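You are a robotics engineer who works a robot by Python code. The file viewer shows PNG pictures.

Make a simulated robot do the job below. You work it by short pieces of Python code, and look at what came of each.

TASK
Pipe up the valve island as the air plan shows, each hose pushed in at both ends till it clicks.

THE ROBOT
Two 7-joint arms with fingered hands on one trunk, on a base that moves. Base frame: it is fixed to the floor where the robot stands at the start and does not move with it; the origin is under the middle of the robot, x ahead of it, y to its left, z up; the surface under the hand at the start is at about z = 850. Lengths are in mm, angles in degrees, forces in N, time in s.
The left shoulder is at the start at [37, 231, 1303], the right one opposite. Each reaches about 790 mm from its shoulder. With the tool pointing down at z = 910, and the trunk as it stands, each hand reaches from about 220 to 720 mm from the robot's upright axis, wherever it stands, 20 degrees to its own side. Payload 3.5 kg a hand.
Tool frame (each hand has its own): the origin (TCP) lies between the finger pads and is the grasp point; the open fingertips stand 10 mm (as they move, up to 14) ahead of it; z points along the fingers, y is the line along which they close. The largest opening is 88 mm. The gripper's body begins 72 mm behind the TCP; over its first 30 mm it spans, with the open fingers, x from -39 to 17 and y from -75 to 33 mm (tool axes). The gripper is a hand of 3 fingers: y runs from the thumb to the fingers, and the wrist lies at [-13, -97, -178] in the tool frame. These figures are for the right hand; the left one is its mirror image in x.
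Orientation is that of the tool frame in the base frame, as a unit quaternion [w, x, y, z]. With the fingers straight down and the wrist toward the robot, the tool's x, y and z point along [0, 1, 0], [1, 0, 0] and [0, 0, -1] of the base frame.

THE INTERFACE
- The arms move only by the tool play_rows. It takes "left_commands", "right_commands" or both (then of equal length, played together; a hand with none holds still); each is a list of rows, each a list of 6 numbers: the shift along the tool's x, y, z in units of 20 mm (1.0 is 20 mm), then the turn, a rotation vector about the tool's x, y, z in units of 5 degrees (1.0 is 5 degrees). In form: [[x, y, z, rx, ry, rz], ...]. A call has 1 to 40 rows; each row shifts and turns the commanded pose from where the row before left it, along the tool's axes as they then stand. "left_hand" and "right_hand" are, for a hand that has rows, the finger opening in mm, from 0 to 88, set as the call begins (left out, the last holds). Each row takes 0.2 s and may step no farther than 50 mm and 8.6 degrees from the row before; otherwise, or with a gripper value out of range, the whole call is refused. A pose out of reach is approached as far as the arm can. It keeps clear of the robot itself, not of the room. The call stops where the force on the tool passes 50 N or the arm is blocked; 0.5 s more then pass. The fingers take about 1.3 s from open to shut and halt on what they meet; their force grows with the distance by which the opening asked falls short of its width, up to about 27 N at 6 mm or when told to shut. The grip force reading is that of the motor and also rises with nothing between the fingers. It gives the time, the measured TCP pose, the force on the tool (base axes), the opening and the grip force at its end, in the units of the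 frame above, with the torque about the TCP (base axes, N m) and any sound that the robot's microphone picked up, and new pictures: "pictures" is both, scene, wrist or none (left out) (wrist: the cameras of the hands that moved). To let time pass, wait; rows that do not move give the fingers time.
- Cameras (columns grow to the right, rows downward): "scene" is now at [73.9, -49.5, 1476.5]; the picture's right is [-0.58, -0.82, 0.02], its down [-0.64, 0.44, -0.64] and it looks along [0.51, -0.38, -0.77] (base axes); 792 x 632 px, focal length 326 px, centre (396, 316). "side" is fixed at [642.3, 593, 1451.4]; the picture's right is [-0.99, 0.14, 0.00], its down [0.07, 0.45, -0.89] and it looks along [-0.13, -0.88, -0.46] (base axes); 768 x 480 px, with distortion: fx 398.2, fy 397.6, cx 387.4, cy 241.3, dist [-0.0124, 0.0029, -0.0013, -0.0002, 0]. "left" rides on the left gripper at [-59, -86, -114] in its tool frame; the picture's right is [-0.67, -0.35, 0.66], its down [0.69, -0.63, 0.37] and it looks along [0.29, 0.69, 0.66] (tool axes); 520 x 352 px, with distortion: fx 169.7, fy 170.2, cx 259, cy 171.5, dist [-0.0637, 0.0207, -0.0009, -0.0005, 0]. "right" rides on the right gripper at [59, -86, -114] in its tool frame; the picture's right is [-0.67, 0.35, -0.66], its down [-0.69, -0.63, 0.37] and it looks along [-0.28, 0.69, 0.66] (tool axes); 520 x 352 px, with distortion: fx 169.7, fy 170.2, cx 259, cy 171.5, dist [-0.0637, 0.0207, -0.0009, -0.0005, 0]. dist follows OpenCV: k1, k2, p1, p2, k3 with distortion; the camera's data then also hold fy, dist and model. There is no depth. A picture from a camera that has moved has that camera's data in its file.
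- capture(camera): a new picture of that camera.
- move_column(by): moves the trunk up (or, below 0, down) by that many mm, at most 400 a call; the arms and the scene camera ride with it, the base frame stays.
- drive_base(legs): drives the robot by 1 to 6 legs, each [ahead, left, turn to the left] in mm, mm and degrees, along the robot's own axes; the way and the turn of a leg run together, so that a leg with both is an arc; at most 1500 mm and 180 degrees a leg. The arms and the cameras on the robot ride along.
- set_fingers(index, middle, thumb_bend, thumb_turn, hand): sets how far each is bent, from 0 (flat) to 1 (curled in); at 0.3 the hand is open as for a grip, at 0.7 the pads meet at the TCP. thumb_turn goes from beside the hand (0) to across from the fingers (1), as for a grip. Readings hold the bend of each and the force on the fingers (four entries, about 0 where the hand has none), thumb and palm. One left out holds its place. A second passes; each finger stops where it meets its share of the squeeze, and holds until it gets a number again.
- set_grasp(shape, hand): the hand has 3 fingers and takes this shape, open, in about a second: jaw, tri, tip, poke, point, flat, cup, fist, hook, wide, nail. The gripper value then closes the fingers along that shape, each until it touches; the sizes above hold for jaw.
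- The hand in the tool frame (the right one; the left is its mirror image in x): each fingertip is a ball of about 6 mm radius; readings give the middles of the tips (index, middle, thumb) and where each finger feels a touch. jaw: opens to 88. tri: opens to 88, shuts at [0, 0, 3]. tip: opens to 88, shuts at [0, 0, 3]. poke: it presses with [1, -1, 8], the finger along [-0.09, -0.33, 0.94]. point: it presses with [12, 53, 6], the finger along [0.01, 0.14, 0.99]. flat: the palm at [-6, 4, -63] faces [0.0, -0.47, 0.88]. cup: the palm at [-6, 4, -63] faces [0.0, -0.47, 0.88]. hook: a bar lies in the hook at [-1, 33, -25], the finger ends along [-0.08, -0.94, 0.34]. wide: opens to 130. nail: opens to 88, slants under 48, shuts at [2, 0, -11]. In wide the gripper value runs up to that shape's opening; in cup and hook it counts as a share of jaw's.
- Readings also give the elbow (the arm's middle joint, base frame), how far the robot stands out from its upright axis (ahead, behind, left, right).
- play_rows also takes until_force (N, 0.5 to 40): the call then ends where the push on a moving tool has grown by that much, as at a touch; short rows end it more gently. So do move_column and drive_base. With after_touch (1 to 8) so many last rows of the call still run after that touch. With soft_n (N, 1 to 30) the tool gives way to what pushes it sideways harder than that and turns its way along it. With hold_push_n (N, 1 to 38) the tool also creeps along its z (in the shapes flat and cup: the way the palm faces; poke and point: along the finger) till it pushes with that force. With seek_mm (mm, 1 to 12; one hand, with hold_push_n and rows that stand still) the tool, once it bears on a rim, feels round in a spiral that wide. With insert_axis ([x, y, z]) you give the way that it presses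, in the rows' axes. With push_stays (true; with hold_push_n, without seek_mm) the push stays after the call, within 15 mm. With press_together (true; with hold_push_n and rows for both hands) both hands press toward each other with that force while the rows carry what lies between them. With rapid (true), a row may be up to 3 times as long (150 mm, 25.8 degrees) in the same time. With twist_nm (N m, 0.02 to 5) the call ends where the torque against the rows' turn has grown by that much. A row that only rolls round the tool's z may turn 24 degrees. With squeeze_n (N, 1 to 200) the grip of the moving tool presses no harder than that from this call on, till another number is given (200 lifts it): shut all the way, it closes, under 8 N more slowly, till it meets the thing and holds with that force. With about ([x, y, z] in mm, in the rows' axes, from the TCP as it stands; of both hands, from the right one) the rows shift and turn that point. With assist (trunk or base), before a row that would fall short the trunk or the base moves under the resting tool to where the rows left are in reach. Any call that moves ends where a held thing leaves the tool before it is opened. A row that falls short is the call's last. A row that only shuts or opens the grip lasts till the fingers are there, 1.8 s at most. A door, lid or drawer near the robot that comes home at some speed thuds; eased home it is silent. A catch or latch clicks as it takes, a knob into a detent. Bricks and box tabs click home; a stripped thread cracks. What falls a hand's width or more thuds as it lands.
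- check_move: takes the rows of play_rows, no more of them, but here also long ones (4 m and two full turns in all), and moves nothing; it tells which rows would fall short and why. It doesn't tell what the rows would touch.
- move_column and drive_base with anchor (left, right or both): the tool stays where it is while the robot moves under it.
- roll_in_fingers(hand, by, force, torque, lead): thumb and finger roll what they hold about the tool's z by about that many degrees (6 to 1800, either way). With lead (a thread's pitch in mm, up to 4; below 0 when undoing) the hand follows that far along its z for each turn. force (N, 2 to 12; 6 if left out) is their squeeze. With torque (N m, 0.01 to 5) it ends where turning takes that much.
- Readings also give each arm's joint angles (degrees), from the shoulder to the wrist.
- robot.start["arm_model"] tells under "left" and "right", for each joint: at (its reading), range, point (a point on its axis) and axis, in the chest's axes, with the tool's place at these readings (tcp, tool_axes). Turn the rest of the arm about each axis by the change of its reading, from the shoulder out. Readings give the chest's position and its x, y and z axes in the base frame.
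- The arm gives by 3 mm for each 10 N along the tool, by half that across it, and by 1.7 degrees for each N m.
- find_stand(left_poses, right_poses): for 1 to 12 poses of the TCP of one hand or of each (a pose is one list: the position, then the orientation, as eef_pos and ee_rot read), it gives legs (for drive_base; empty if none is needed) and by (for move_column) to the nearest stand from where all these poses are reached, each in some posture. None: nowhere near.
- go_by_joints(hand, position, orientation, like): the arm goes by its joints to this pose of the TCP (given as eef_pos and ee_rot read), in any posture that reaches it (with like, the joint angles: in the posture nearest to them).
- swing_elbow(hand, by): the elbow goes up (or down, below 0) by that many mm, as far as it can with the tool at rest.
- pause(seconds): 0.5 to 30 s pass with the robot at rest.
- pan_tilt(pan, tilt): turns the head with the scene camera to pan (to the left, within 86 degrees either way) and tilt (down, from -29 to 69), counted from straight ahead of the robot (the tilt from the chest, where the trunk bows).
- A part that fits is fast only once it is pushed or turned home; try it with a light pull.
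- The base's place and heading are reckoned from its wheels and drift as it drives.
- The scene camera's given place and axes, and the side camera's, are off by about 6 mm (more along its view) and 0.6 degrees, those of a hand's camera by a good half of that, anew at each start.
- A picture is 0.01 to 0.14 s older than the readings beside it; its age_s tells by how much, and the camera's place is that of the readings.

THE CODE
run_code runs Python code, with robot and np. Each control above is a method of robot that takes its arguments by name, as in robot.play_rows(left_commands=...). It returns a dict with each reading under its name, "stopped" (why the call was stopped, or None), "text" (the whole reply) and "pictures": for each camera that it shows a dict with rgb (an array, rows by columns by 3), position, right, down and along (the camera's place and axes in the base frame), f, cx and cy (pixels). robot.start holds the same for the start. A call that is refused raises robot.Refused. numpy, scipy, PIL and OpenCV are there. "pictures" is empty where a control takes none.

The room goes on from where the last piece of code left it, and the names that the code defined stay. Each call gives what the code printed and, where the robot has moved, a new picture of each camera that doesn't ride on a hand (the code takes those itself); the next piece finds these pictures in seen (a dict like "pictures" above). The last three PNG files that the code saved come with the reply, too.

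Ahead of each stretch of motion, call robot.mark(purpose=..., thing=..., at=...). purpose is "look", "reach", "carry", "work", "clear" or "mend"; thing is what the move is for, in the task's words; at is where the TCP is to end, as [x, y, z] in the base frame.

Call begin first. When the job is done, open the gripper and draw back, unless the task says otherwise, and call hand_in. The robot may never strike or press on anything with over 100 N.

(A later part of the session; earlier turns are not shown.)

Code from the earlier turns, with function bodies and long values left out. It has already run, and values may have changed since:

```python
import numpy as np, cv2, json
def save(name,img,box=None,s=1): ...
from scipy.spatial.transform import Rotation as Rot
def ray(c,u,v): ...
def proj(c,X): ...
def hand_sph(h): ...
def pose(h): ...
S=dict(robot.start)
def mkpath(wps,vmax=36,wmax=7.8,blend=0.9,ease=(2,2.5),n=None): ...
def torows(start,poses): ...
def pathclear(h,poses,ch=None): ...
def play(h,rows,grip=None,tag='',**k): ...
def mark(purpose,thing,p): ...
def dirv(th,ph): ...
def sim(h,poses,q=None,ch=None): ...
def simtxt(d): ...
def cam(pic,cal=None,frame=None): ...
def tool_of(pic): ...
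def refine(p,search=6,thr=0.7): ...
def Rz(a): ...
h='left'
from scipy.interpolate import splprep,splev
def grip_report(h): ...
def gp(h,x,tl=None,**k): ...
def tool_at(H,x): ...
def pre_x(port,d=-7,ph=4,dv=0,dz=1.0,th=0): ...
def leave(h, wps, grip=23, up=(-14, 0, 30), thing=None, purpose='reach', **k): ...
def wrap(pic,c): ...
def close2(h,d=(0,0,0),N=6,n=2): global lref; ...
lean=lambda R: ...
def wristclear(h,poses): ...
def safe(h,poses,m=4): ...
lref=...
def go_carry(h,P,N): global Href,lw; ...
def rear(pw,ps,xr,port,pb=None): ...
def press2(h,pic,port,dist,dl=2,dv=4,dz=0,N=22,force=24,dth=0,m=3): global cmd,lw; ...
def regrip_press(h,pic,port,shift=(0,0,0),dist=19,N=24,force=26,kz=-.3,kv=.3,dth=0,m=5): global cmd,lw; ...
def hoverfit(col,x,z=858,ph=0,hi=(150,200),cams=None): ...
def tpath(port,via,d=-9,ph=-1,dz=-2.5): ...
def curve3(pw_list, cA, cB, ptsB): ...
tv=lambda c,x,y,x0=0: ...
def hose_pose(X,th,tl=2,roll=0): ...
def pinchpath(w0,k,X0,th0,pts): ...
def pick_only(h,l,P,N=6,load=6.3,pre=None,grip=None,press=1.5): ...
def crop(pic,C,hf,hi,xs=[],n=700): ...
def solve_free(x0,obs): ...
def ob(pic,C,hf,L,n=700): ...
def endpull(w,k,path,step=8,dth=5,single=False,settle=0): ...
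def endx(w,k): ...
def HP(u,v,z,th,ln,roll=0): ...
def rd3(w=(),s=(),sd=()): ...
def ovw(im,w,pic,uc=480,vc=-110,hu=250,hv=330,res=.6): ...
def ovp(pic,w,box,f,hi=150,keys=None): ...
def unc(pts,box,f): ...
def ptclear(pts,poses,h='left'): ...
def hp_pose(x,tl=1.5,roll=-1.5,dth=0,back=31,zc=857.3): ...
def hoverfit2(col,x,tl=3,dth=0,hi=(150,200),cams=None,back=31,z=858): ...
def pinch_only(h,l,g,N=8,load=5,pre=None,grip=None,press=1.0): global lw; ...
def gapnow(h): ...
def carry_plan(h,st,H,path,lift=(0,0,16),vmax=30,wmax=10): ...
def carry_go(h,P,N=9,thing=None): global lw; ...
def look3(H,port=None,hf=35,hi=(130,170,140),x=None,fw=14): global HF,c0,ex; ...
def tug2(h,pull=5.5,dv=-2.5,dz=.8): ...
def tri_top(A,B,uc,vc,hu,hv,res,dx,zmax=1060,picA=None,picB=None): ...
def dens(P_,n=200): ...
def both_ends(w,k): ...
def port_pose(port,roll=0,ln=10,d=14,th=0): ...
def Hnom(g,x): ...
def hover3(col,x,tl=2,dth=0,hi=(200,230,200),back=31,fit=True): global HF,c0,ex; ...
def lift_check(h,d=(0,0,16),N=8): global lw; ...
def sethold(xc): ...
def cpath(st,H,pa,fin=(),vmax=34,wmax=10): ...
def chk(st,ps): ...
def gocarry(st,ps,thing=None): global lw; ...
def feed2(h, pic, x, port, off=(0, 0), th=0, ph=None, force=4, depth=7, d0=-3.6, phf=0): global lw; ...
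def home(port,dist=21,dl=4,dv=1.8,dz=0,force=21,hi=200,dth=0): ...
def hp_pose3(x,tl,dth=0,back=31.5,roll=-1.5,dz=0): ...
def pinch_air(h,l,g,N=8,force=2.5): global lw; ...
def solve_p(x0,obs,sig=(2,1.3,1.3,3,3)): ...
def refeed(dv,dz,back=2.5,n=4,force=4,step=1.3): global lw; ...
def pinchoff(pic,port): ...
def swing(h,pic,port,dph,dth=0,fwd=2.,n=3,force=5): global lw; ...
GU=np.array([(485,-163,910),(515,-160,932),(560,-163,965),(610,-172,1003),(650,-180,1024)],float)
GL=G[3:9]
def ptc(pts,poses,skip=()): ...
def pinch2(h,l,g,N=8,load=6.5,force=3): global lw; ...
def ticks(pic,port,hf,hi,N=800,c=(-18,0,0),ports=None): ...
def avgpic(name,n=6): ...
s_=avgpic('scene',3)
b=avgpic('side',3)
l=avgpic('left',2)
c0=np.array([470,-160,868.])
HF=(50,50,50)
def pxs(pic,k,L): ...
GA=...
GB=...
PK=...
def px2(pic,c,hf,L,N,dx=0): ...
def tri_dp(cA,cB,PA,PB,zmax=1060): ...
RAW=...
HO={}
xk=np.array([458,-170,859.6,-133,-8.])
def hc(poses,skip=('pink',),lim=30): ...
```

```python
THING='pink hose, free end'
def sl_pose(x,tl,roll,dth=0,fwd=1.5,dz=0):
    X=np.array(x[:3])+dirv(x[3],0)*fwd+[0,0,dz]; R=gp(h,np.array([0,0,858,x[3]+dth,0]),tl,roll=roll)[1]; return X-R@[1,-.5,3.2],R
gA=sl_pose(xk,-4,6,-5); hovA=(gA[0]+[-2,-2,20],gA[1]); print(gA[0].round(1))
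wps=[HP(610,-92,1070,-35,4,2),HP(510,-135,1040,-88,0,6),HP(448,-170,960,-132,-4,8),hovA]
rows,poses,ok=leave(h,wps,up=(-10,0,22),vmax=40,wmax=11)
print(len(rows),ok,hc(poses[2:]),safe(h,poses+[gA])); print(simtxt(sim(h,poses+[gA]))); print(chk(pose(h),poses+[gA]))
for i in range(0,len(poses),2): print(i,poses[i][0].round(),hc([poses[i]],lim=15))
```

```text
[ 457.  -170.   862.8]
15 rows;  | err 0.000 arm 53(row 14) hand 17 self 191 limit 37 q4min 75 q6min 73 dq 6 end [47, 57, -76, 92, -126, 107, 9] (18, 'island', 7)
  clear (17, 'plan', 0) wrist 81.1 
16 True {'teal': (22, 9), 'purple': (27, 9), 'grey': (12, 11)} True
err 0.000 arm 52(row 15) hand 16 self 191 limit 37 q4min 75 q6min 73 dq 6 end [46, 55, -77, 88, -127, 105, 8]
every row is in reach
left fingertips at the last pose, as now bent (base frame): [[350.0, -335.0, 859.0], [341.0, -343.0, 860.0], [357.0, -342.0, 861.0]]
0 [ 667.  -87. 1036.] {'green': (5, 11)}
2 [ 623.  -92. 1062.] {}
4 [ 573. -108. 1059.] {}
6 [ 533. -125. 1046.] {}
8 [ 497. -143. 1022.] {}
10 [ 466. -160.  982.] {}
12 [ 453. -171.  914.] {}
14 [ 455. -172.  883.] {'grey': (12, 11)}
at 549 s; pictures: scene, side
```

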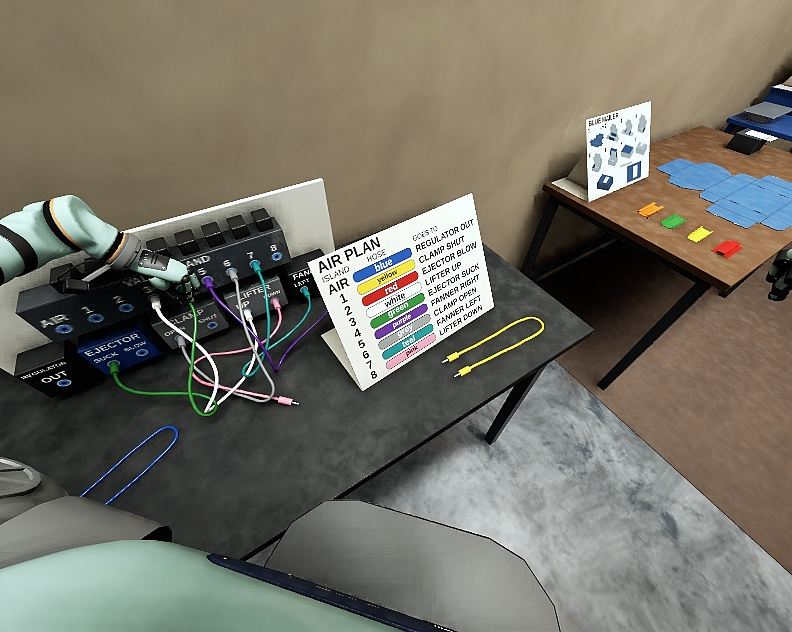

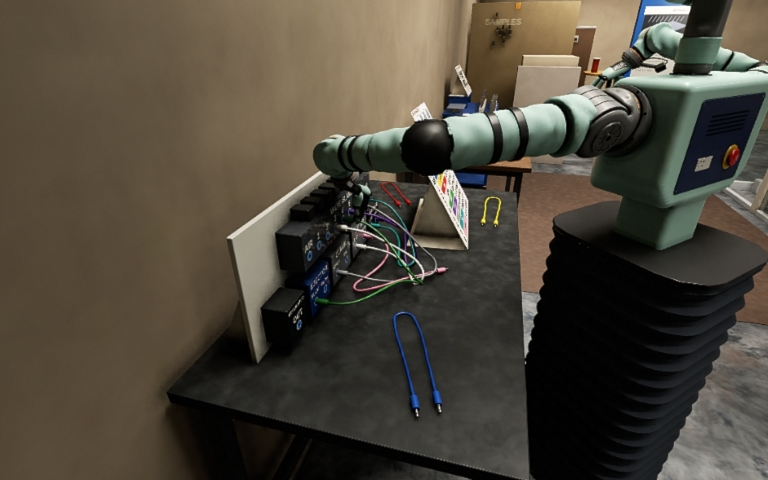

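```python
mark('reach',THING,hovA[0])
r=play(h,[[0]*6]+rows,grip=23,rapid=True,pictures='wrist'); lw=wrap(r['pictures'][h],h); l=lw; refine(l); s_=avgpic('scene',2); b=avgpic('side',2)
tp=np.array(S[h+'_fingertips']); print(tp); ex=[(gA[0]+gA[1]@t,6) for t in tp]; c0=xk[:3].copy(); HF=(50,50,58)
save('a.png',np.hstack([crop(p_,c0,f_,h_,[xk],600) for p_,f_,h_ in zip((l,s_,b),HF,(230,255,255))]))
```

```text
left T [ 450.2 -173.9  883.2] q [  48.   58.  -76.   92. -126.  106.    9.] elbow [ 477.    6. 1205.] F [ 0.2  0.3 -1.1] w 23.5 gf 0.1 t 554.6
   {"left joints allow a turn about the tool's z of": [110.0, -150.0]}
[[ -4.9  18.1   2.6]
 [  8.6  17.7   3.3]
 [  0.3 -17.3   3.3]]
at 555 s; pictures: scene, side, a.png
```

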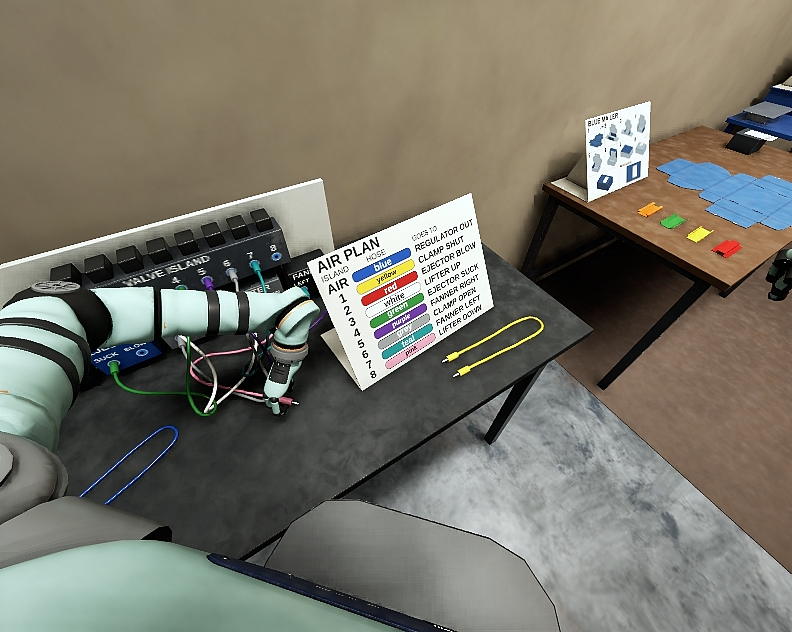

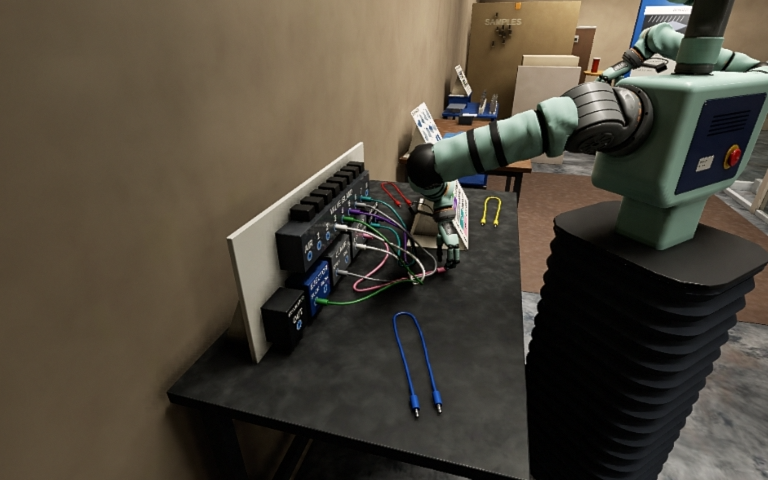

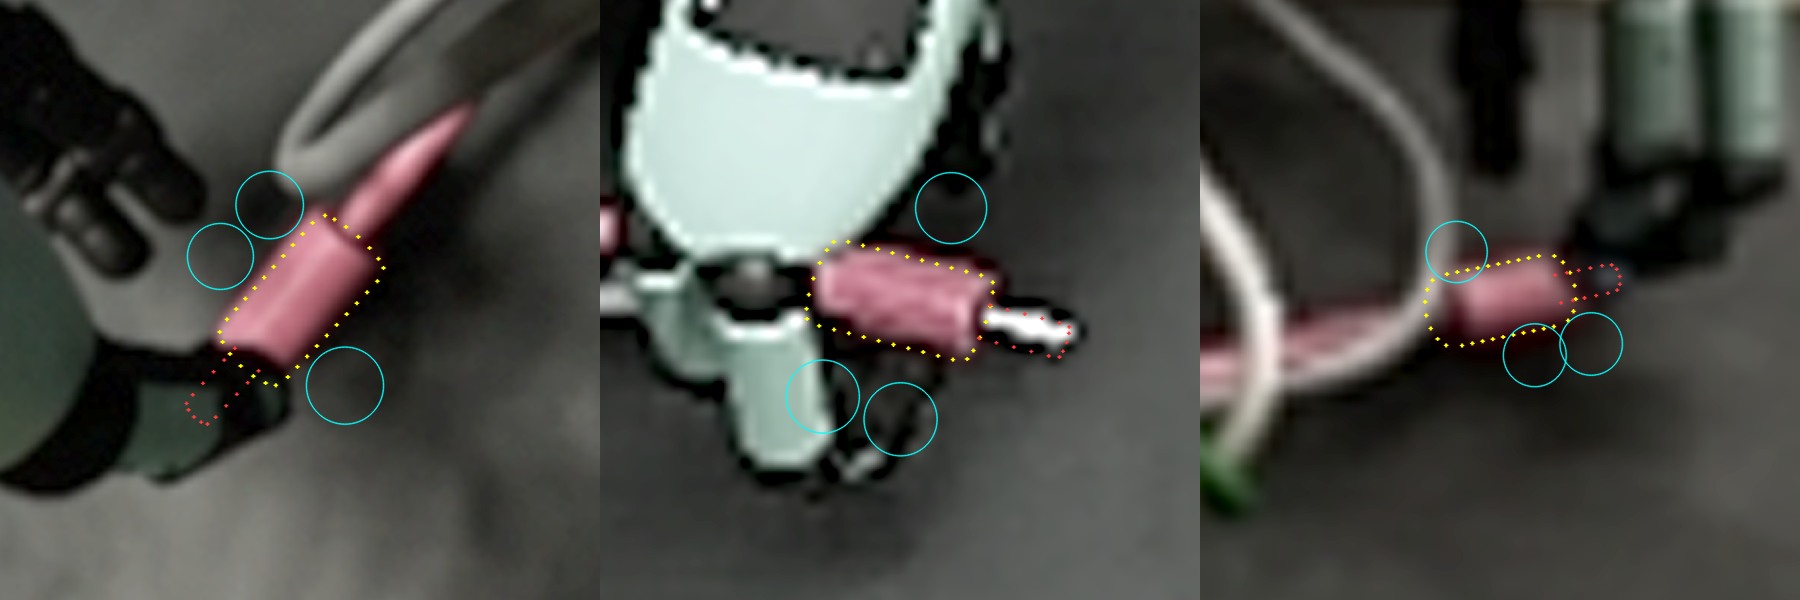

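```python
xk2=xk.copy(); xk2[:3]+=[-.6,-1.2,0]; gA=sl_pose(xk2,-4,6,-5,fwd=2.)
st=tool_of(l); ps=mkpath([st,(gA[0]+[0,0,8],gA[1]),gA],vmax=8,wmax=3,ease=(1,1.5))
if safe(h,ps):
    mark('reach',THING,gA[0]); r=play(h,torows(st,ps),until_force=3); p=pose(h)[0]; print((p-gA[0]).round(1))
    if not r['stopped']:
        close2(h,(gA[0]-p)*.6,5,n=4); print(gapnow(h),S['left_bend']); lw=lref; l=lw; refine(l); ex=[]
        save('a.png',crop(l,c0,50,230,[xk2],600))
```

```text
  clear (15, 'plan', 0) wrist 170.1 
left T [ 456.1 -170.5  862.9] q [  46.   55.  -77.   88. -126.  104.    8.] elbow [ 472.    0. 1198.] F [0.1 0.5 0.3] w 23.5 gf 0.0 t 556.0
   {"left joints allow a turn about the tool's z of": [110.0, -160.0]}
[0.  1.  0.1]
left T [ 456.  -170.4  863.1] q [  46.   56.  -77.   88. -126.  104.    8.] elbow [ 472.    0. 1198.] F [-0.2 -0.8 -0.5] w 9.9 gf 5.1 t 557.6
   {'left_mean force': [-0.32, 0.17, 0.13], 'left_touch': [[-6.6, 7.3, 3.1], [9.1, 5.9, 3.9], [-0.6, -7.2, 3.2]], 'right_mean force': [-0.17, 0.08, 0.05], "left joints allow a turn about the tool's z of": [110.0, -160.0]}
  F [3.6, 1.9, 5.4] tips [[-5.5, 11.2, 2.4], [9.9, 10.3, 2.8], [-0.1, -11.9, 1.6]] touch-tip [[-1.1, -3.9, 0.7], [-0.8, -4.4, 1.1], [-0.5, 4.7, 1.6]]
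22.713 [0.66, 0.66, 0.65, 1.0]
at 558 s; pictures: scene, side, a.png
```

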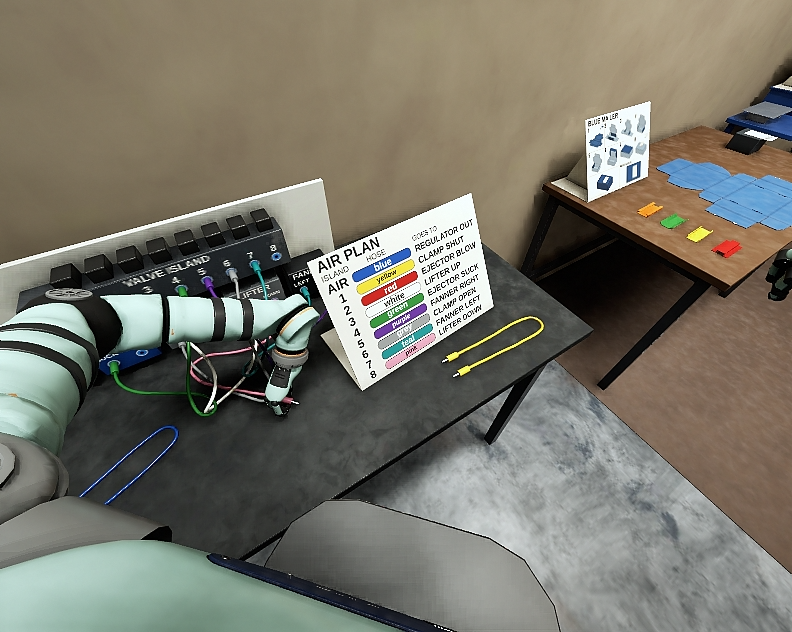

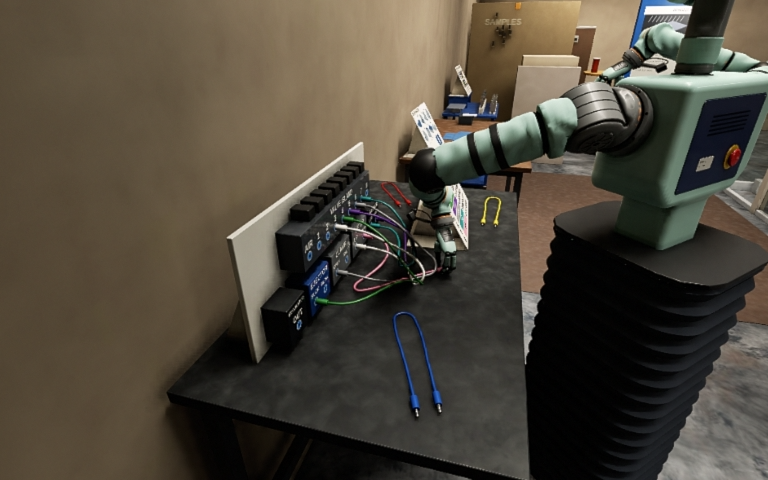

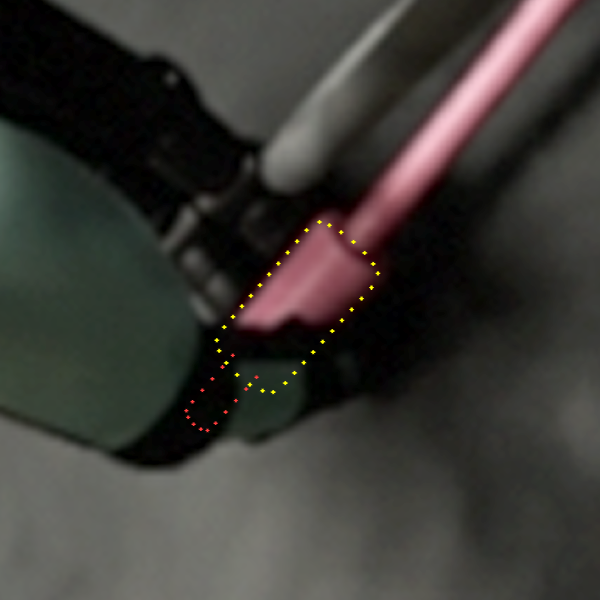

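```python
st=pose(h); e=(st[0]+[-50,-13,-1.2],Rz(-7)@st[1]); ps=mkpath([st,((st[0]+e[0])/2+[0,-2,3],Rz(-4)@st[1]),e],vmax=14,wmax=4,ease=(1.5,1.5))
if safe(h,ps):
    mark('carry',THING,e[0]); r=play(h,torows(st,ps),pictures='wrist'); lw=wrap(r['pictures'][h],h); grip_report(h); l=lw; refine(l); s_=avgpic('scene',2); b=avgpic('side',2)
    p,R=tool_of(l); xk3=np.r_[p+Rz(-7)@(xk2[:3]-st[0]),-140,-6]; print(xk3.round(1)); c0=xk3[:3]-dirv(-140,0)*30; HF=(70,70,78)
    save('a.png',np.hstack([crop(p_,c0,f_,h_,[xk3],600) for p_,f_,h_ in zip((l,s_,b),HF,(230,255,255))]))
```

```text
clear (16, 'plan', 0) wrist 175.2 
left T [ 406.7 -183.1  862.5] q [  47.   52.  -80.   96. -130.  105.   13.] elbow [ 469.  -13. 1192.] F [0.5 0.2 1.2] w 8.7 gf 4.6 t 559.1
   {'left_touch': [[-5.4, 6.9, 3.5], [9.2, 4.6, 3.9], [-1.0, -7.9, 3.9]], "left joints allow a turn about the tool's z of": [110.0, -150.0]}
  F [3.3, 1.7, 6.0] tips [[-4.9, 10.6, 4.1], [9.9, 10.3, 2.8], [-1.1, -11.8, 2.0]] touch-tip [[-0.5, -3.7, -0.6], [-0.7, -5.7, 1.1], [0.1, 3.9, 1.9]]
[ 408.7 -184.1  858.1 -140.    -6. ]
at 560 s; pictures: scene, side, a.png
```

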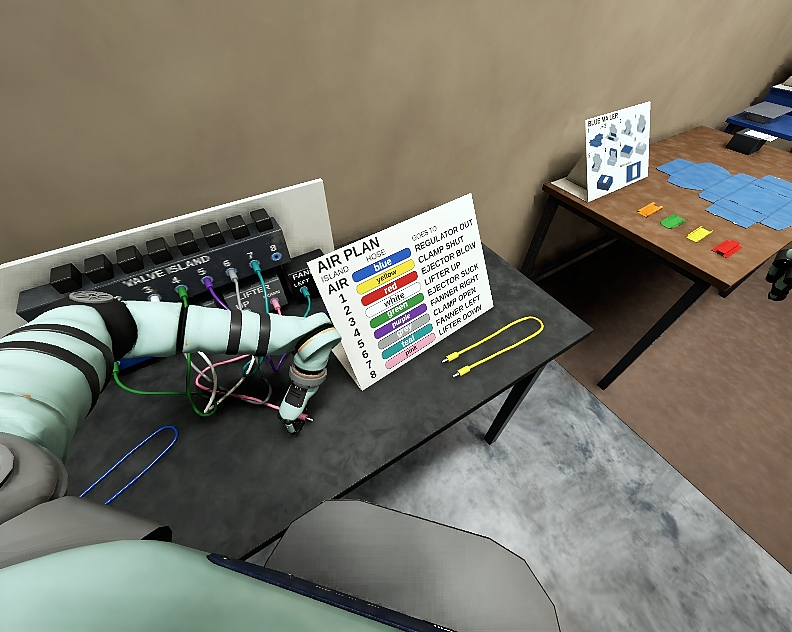

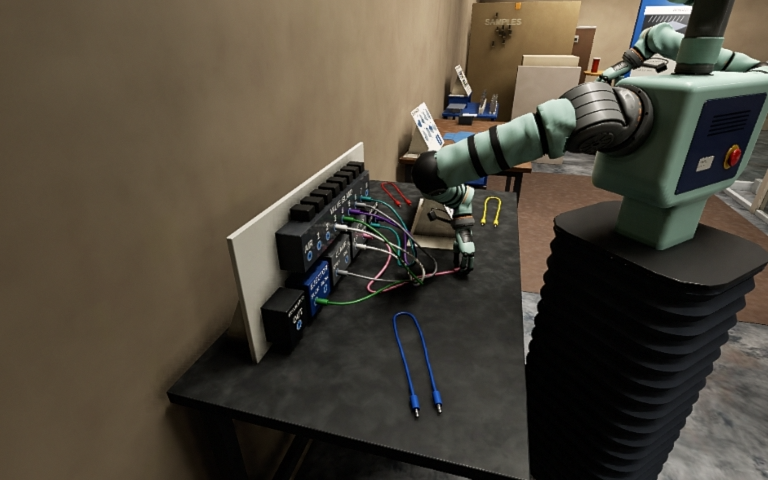

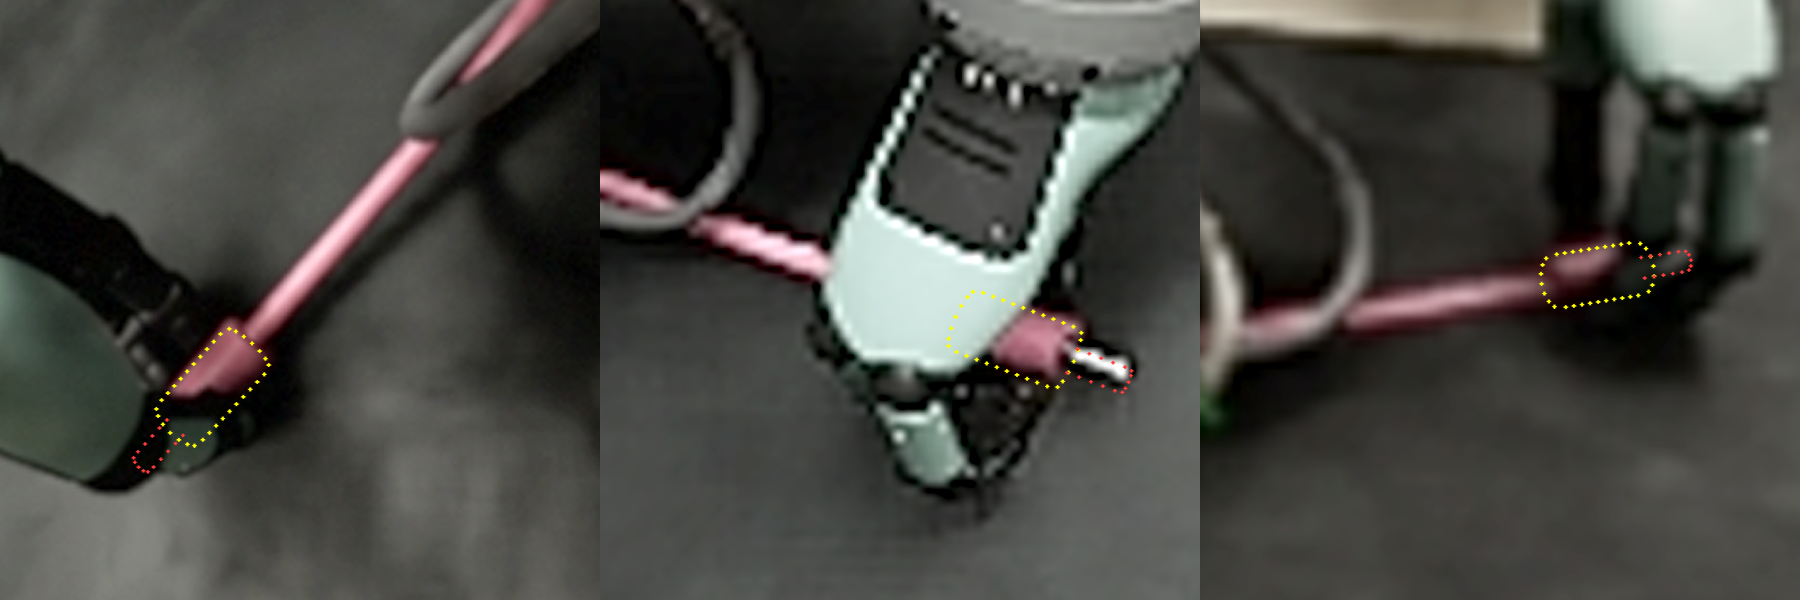

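```python
for dth in (0,4,8):
    g=hp_pose(xk3,2,roll=.5,dth=dth); print(dth,pathclear(h,[g,(g[0]+[0,0,14],g[1])])[0],hc([g,(g[0]+[0,0,14],g[1])]))
g=hp_pose(xk3,2,roll=.5,dth=5); st=tool_of(l); hov=(g[0]+[0,0,14],g[1])
ps=mkpath([st,(st[0]+[7,6,9],st[1]),hov],vmax=12,wmax=4,ease=(1.2,1.5))
if safe(h,ps):
    mark('reach',THING,g[0]); r=play(h,[[0]*6]*2+torows(st,ps),grip=20,pictures='wrist'); lw=wrap(r['pictures'][h],h); l=lw; refine(l); s_=avgpic('scene',2); b=avgpic('side',2)
    xs=hover3('pink',xk3,2,5,hi=(220,255,230))
```

```text
0 (22, 'table', 6) {'teal': (2, 9), 'purple': (0, 9), 'grey': (8, 9)}
4 (22, 'table', 6) {'teal': (3, 9), 'purple': (-4, 9), 'grey': (1, 9)}
8 (22, 'table', 6) {'teal': (6, 9), 'purple': (-6, 9), 'grey': (-4, 9)}
  clear (22, 'table', 6) wrist 166.1 
left T [ 430.3 -163.4  874.6] q [  45.   57.  -75.   90. -119.  106.    5.] elbow [ 474.    9. 1204.] F [ 0.1  0.3 -0.7] w 18.7 gf 0.0 t 562.3
   {"left joints allow a turn about the tool's z of": [120.0, -160.0]}
scene fit [ 413.5 -183.4  858.1 -142.9   -6. ]
  hose 35 [ 440.1 -160.6  868.3] side offset -2.1
  hose 50 [ 451.2 -150.3  869. ] side offset -3.7
at 562 s; pictures: scene, side, a.png
```

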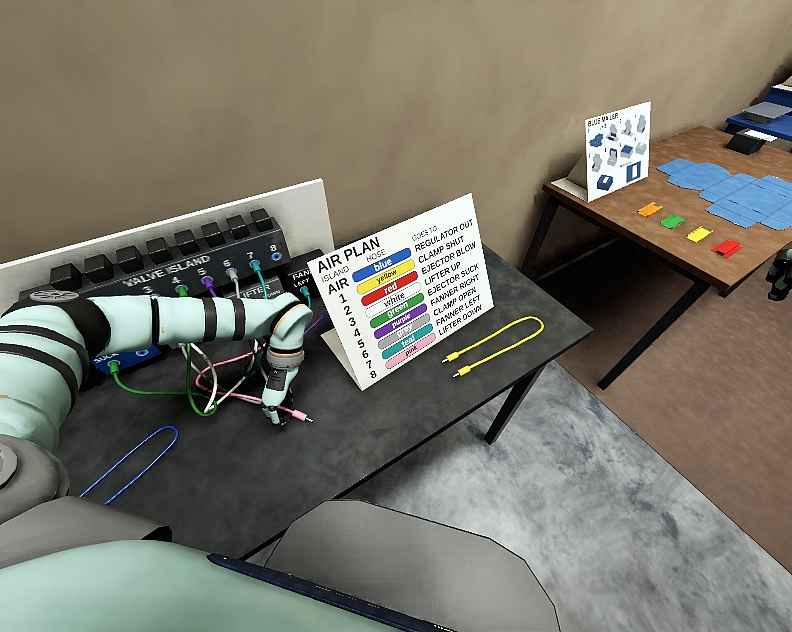

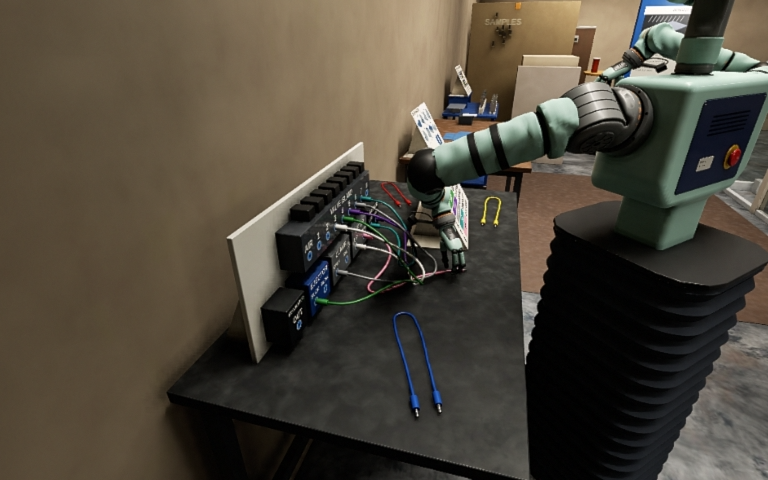

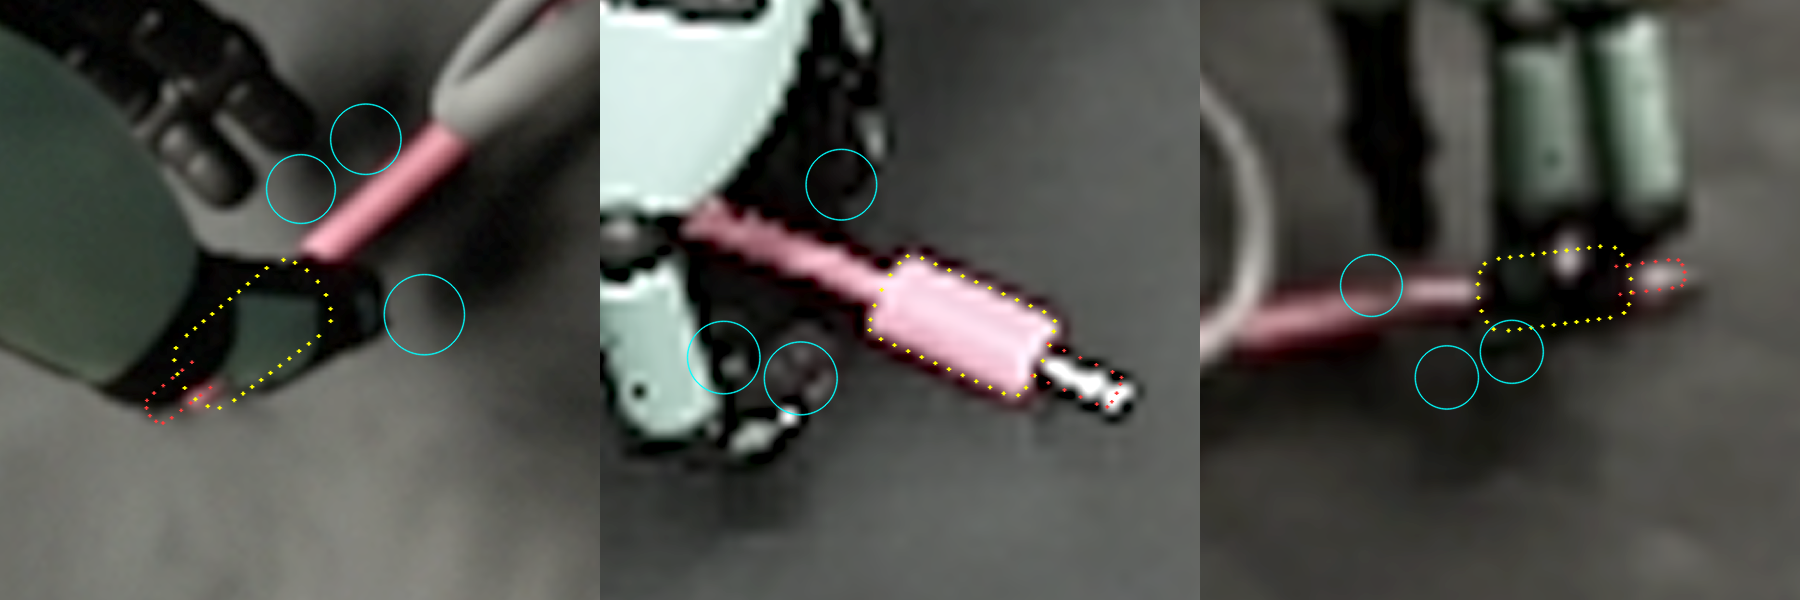

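```python
xp=solve_free(np.array([412,-183,861,-141,-12.]),rd3(w=[('ln',322,250,.6),('ln',370,213,.8),('ln',195,398,1.5)],s=[('pt',893,292,-13,.8),('pt',1040,360,13,.8),('pt',1128,396,28,1.),('ln',790,252,1.)],sd=[('pt',1695,275,28,2),('ln',1440,291,1.5)]))
PK=curve3(pxs(s_,1,[(860,280),(800,256),(750,236),(700,215)]),cam(s_),cam(l),pxs(l,0,[(270,300),(322,250),(370,213),(450,140)])); print(PK.round(1))
print(xp[:3]-31.5*dirv(xp[3],xp[4]))
g=hp_pose3(xp,0,dth=5,dz=-1.3); print(g[0].round(1),hc([g])); tp=np.array(S[h+'_fingertips']); ex=[(g[0]+g[1]@t,6) for t in tp]
save('a.png',np.hstack([crop(p_,c0,f_,h_,[xp],600) for p_,f_,h_ in zip((l,s_,b),HF,(220,255,230))]))
```

```text
x [ 412.  -184.2  859.  -141.   -11.6] sd [0.5 0.4 0.8 0.9 1.7] res [ 1.  -1.  -1.4  1.   1.1  0.  -0.3 -0.9 -0.3  0.3 -1.6  0.2  0.4]
[[ 426.6 -172.   864.     0.1]
 [ 435.3 -165.1  865.     0.1]
 [ 443.1 -159.2  865.     0.2]
 [ 450.2 -153.5  866.5    0.2]]
[ 436.  -164.7  865.3]
[ 434.3 -163.   867.3] {'teal': (3, 9), 'purple': (1, 9), 'grey': (7, 9)}
at 562 s; pictures: a.png
```

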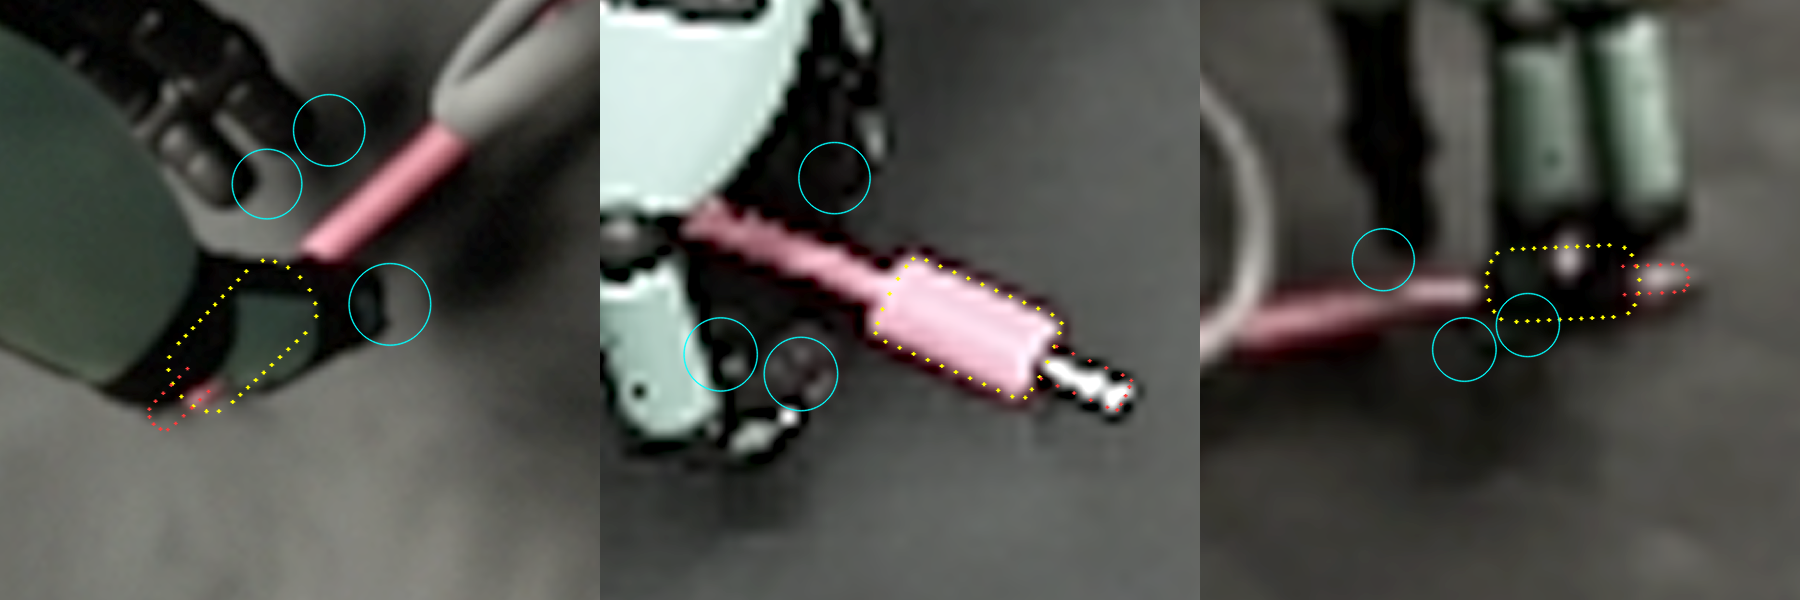

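```python
g=hp_pose3(xp,-3,dth=5,dz=-1.5); print(g[0].round(1),safe(h,[g]))
st=tool_of(l); ps=[((st[0]*.4+g[0]*.6)+[0,0,1],Rot.from_matrix(np.array([st[1],g[1]])).mean().as_matrix()),g]
r=play(h,torows(st,ps),until_force=2.5); p=pose(h)[0]; print('off',(p-g[0]).round(1))
if not r['stopped']:
    d=g[0]-p; close2(h,d*(np.abs(d)>.7)*.8,8,n=4); lw=lref; print('gap',gapnow(h),S[h+'_grip_force'],S[h+'_bend'])
    l=lw; refine(l); s_=avgpic('scene',2); b=avgpic('side',2); ex=[]
    save('a.png',np.hstack([crop(p_,c0,f_,h_,[xp],600) for p_,f_,h_ in zip((l,s_,b),HF,(220,255,230))]))
```

```text
clear (10, 'plan', 0) wrist 170.8 
[ 434.2 -163.1  867.1] True
left T [ 435.2 -163.1  868.8] q [  48.   54.  -79.   87. -122.  109.    6.] elbow [ 475.   -8. 1195.] F [ 0.1  0.8 -0.2] w 18.4 gf 0.0 t 563.2
   {"left joints allow a turn about the tool's z of": [120.0, -150.0]}
off [ 1.  -0.   1.7]
left T [ 434.1 -163.3  866.3] q [  47.   54.  -79.   87. -122.  109.    6.] elbow [ 471.   -6. 1196.] F [-0.8 -0.6 -0.2] w 0.3 gf 7.9 t 564.6
   {'left_mean force': [0.25, -0.01, 0.24], 'right_mean force': [0.08, 0.07, 0.13], "left joints allow a turn about the tool's z of": [120.0, -150.0]}
  F [0.0, 0.0, 0.0] tips [[-5.1, 2.8, 2.9], [9.9, 4.2, 4.2], [0.1, -9.7, 4.2]] touch-tip [None, None, None]
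gap 13.102 7.9 [0.68, 0.7, 0.7, 1.0]
at 565 s; pictures: scene, side, a.png
```

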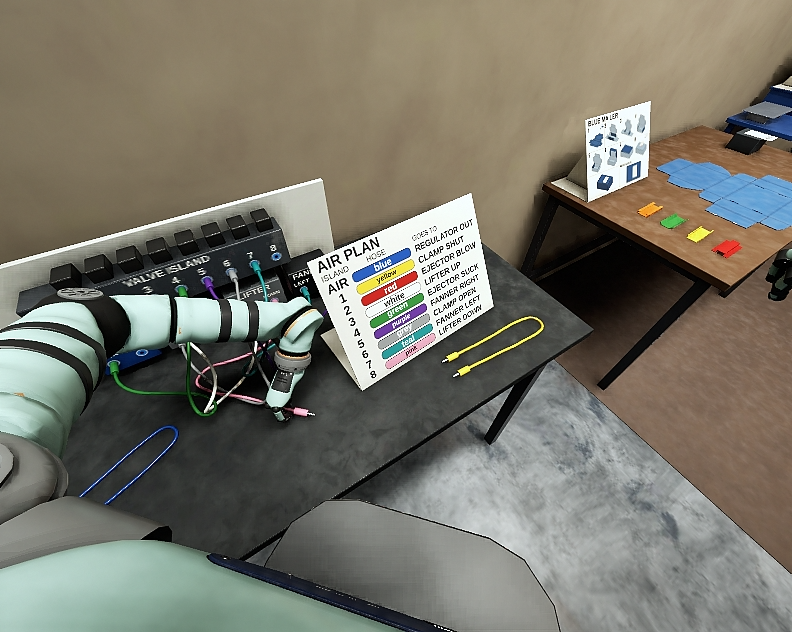

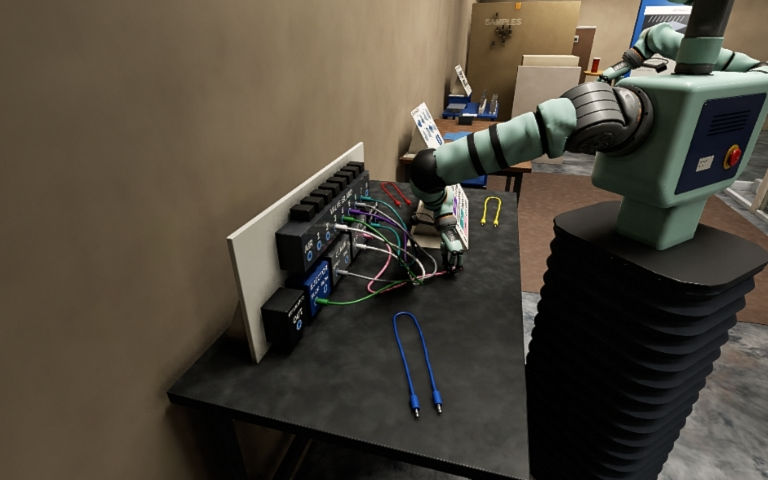

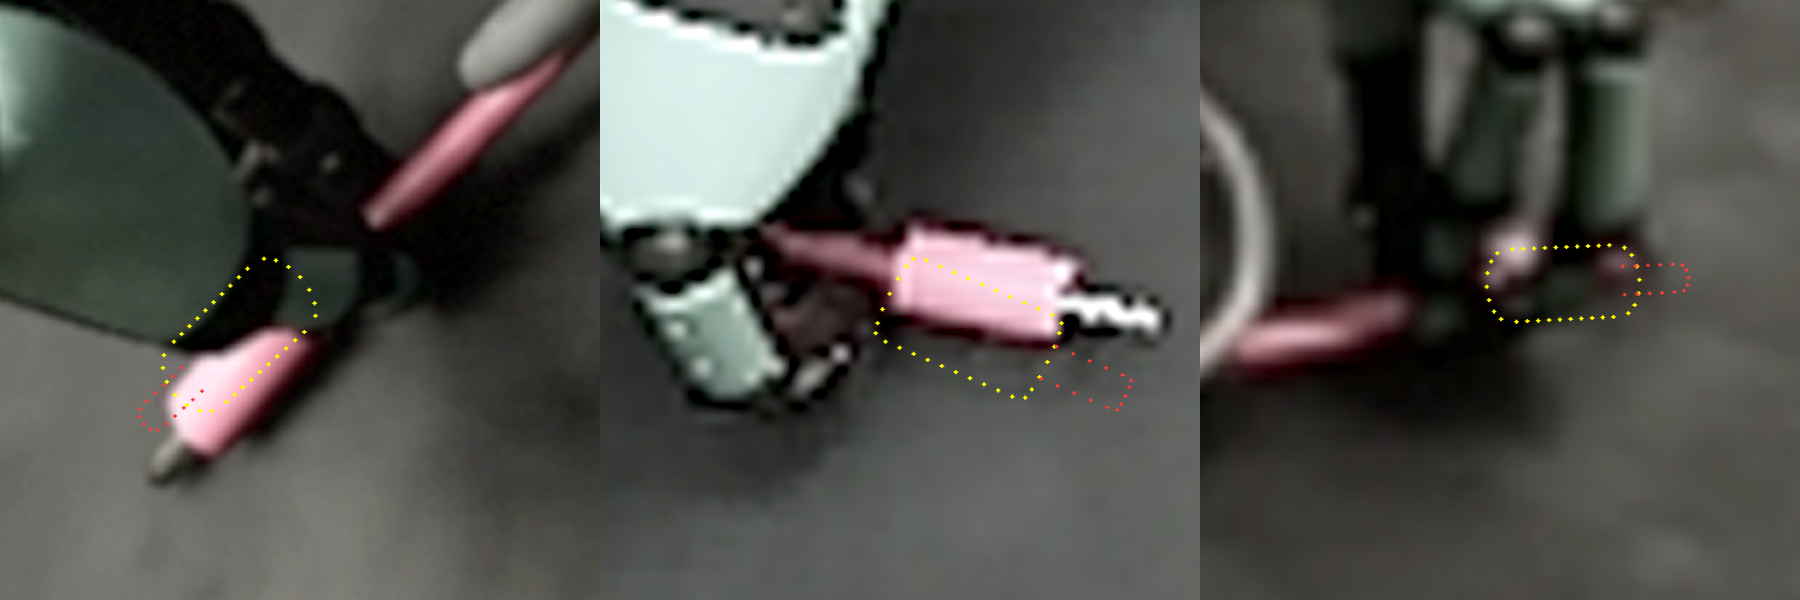

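```python
H=Hnom(pose(h),xp); mark('carry',THING,pose(h)[0]+[-10,2,16]); print(lift_check(h,(-10,2,16)))
l=lw; refine(l); s_=avgpic('scene',2); b=avgpic('side',2); x0=look3(H,None,40,(220,255,230),fw=0); print(S[h+'_bend'])
```

```text
left T [ 423.3 -162.4  882.9] q [  47.   56.  -77.   92. -123.  111.    9.] elbow [ 475.    1. 1199.] F [0. 0. 0.] w 0.3 gf 7.9 t 565.6
   {"left joints allow a turn about the tool's z of": [120.0, -150.0]}
  F [0.0, 0.1, 0.0] tips [[-5.6, 2.9, 4.0], [9.6, 1.8, 4.0], [-1.6, -12.3, 3.8]] touch-tip [None, None, None]
  gap 14.7
True
nominal [ 405.1 -187.4  875.9 -130.7   -4.5] tip 
[0.68, 0.71, 0.7, 1.0]
at 566 s; pictures: scene, side, a.png
```

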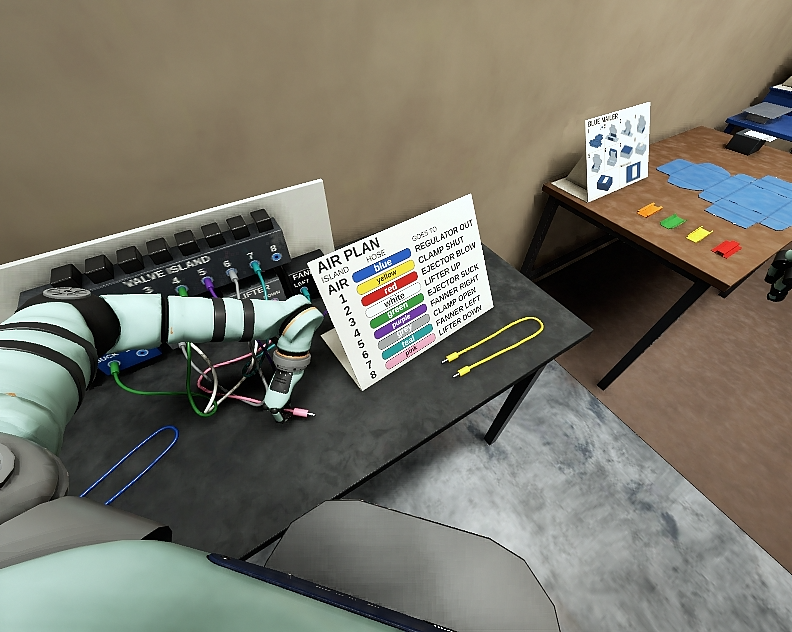

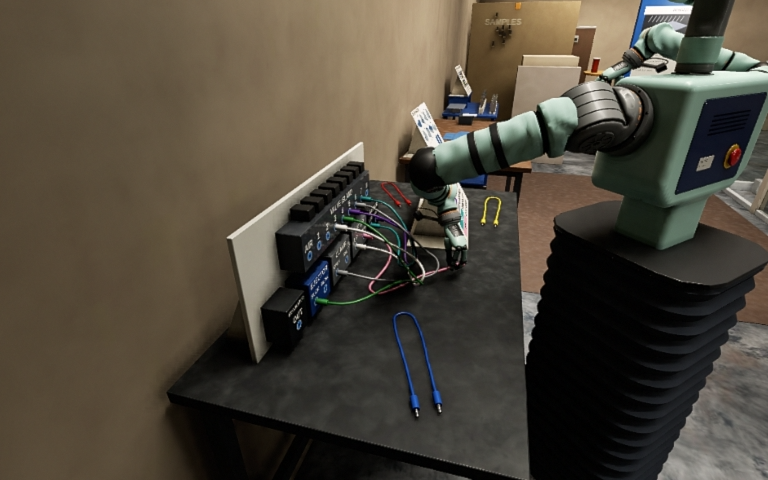

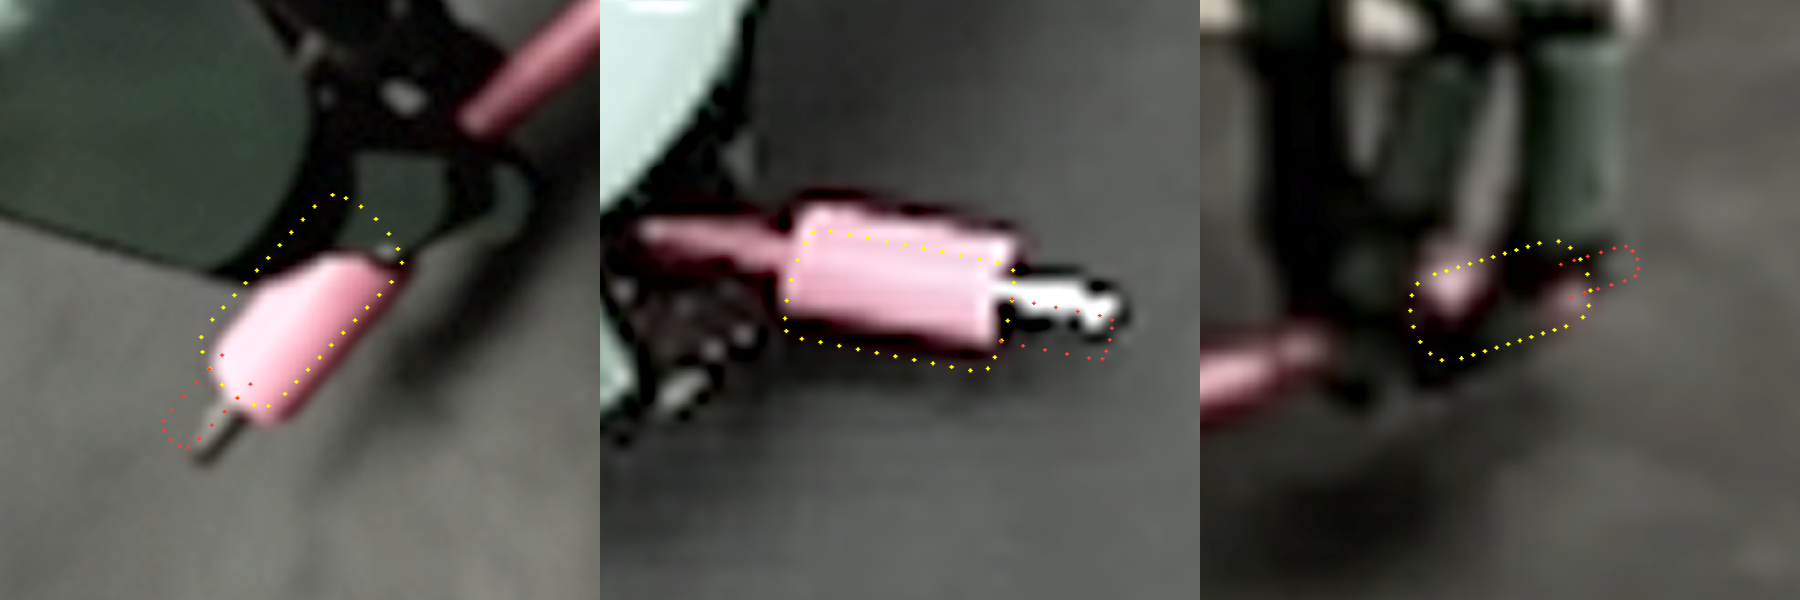

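```python
port='8'
xc=solve_p(x0,rd3(w=[('pt',203,452,28,.8),('ln',232,415,.5),('ln',345,275,.8)],s=[('pt',797,258,-13,.8),('pt',1003,293,13,.8),('pt',1118,312,28,1.)]),sig=(4,4,4,8,8))
H,st=sethold(xc)
pa=[(392,-205,915,-118,0),(395,-218,975,-92,6),(460,-238,1040,-48,10),(575,-268,1052,-10,12),pre_x(port,d=-12,th=0,ph=10,dz=-.5)]
fin=[pre_x(port,d=4,ph=2,dz=0),pre_x(port,d=16,ph=2,dz=0)]
ps,ok=cpath(st,H,pa,fin); print(hc(ps)); print(chk(st,ps+[tool_at(H,w) for w in fin]))
for i,p_ in enumerate(ps): print(i,p_[0].round(),pathclear(h,[p_])[0],hc([p_],lim=12))
print(pathclear(h,[tool_at(H,w) for w in fin])[0],[lean(tool_at(H,w)[1]) for w in fin])
```

```text
x [ 408.  -188.8  876.1 -128.3   -8.6] d [ 2.9 -1.4  0.2  2.4 -4.1] res [-0.2  0.3  0.2 -0.3  1.5  0.3 -0.8 -0.  -1.2  0. ] tip [-317.    70.3 -156.1]
hold [30.4 -8.8  4.8] [ 1.  -0.1  0.1]
18 err 0.000 arm 55(row 0) hand 1 self 141 limit 26 q4min 68 q6min 66 dq 11 end [40, 57, -28, 69, -114, 74, 108] lean 15.2
  clear (2, 'plan', 5) wrist 91.1 NOT CLEAR
{'teal': (26, 16), 'purple': (27, 9), 'grey': (28, 9)}
every row is in reach
left fingertips at the last pose, as now bent (base frame): [[486.0, -530.0, 1021.0], [501.0, -538.0, 1023.0], [498.0, -520.0, 1022.0]]
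0 [ 421. -163.  888.] (20, 'plan', 0) {}
1 [ 413. -169.  902.] (30, 'plan', 0) {}
2 [ 403. -176.  925.] (47, 'plan', 0) {}
3 [ 397. -181.  946.] (66, 'plan', 0) {}
4 [ 395. -185.  966.] (84, 'plan', 0) {}
5 [ 399. -191.  982.] (100, 'plan', 0) {}
6 [ 408. -198.  996.] (114, 'plan', 0) {}
7 [ 417. -205. 1010.] (118, 'plan', 3) {}
8 [ 428. -212. 1023.] (113, 'plan', 6) {}
9 [ 443. -220. 1033.] (97, 'plan', 6) {}
10 [ 465. -231. 1039.] (73, 'plan', 6) {}
11 [ 492. -243. 1042.] (45, 'plan', 6) {}
12 [ 520. -256. 1044.] (17, 'plan', 6) {}
13 [ 551. -267. 1043.] (2, 'plan', 5) {}
14 [ 582. -274. 1036.] (11, 'plan', 5) {}
15 [ 612. -281. 1027.] (42, 'plan', 5) {}
16 [ 631. -284. 1021.] (60, 'plan', 3) {}
17 [ 637. -286. 1019.] (55, 'island', 3) {}
(20, 'island', 3) [np.float64(7.210932519849941), np.float64(7.210932519849941)]
at 566 s; pictures: scene, side
```

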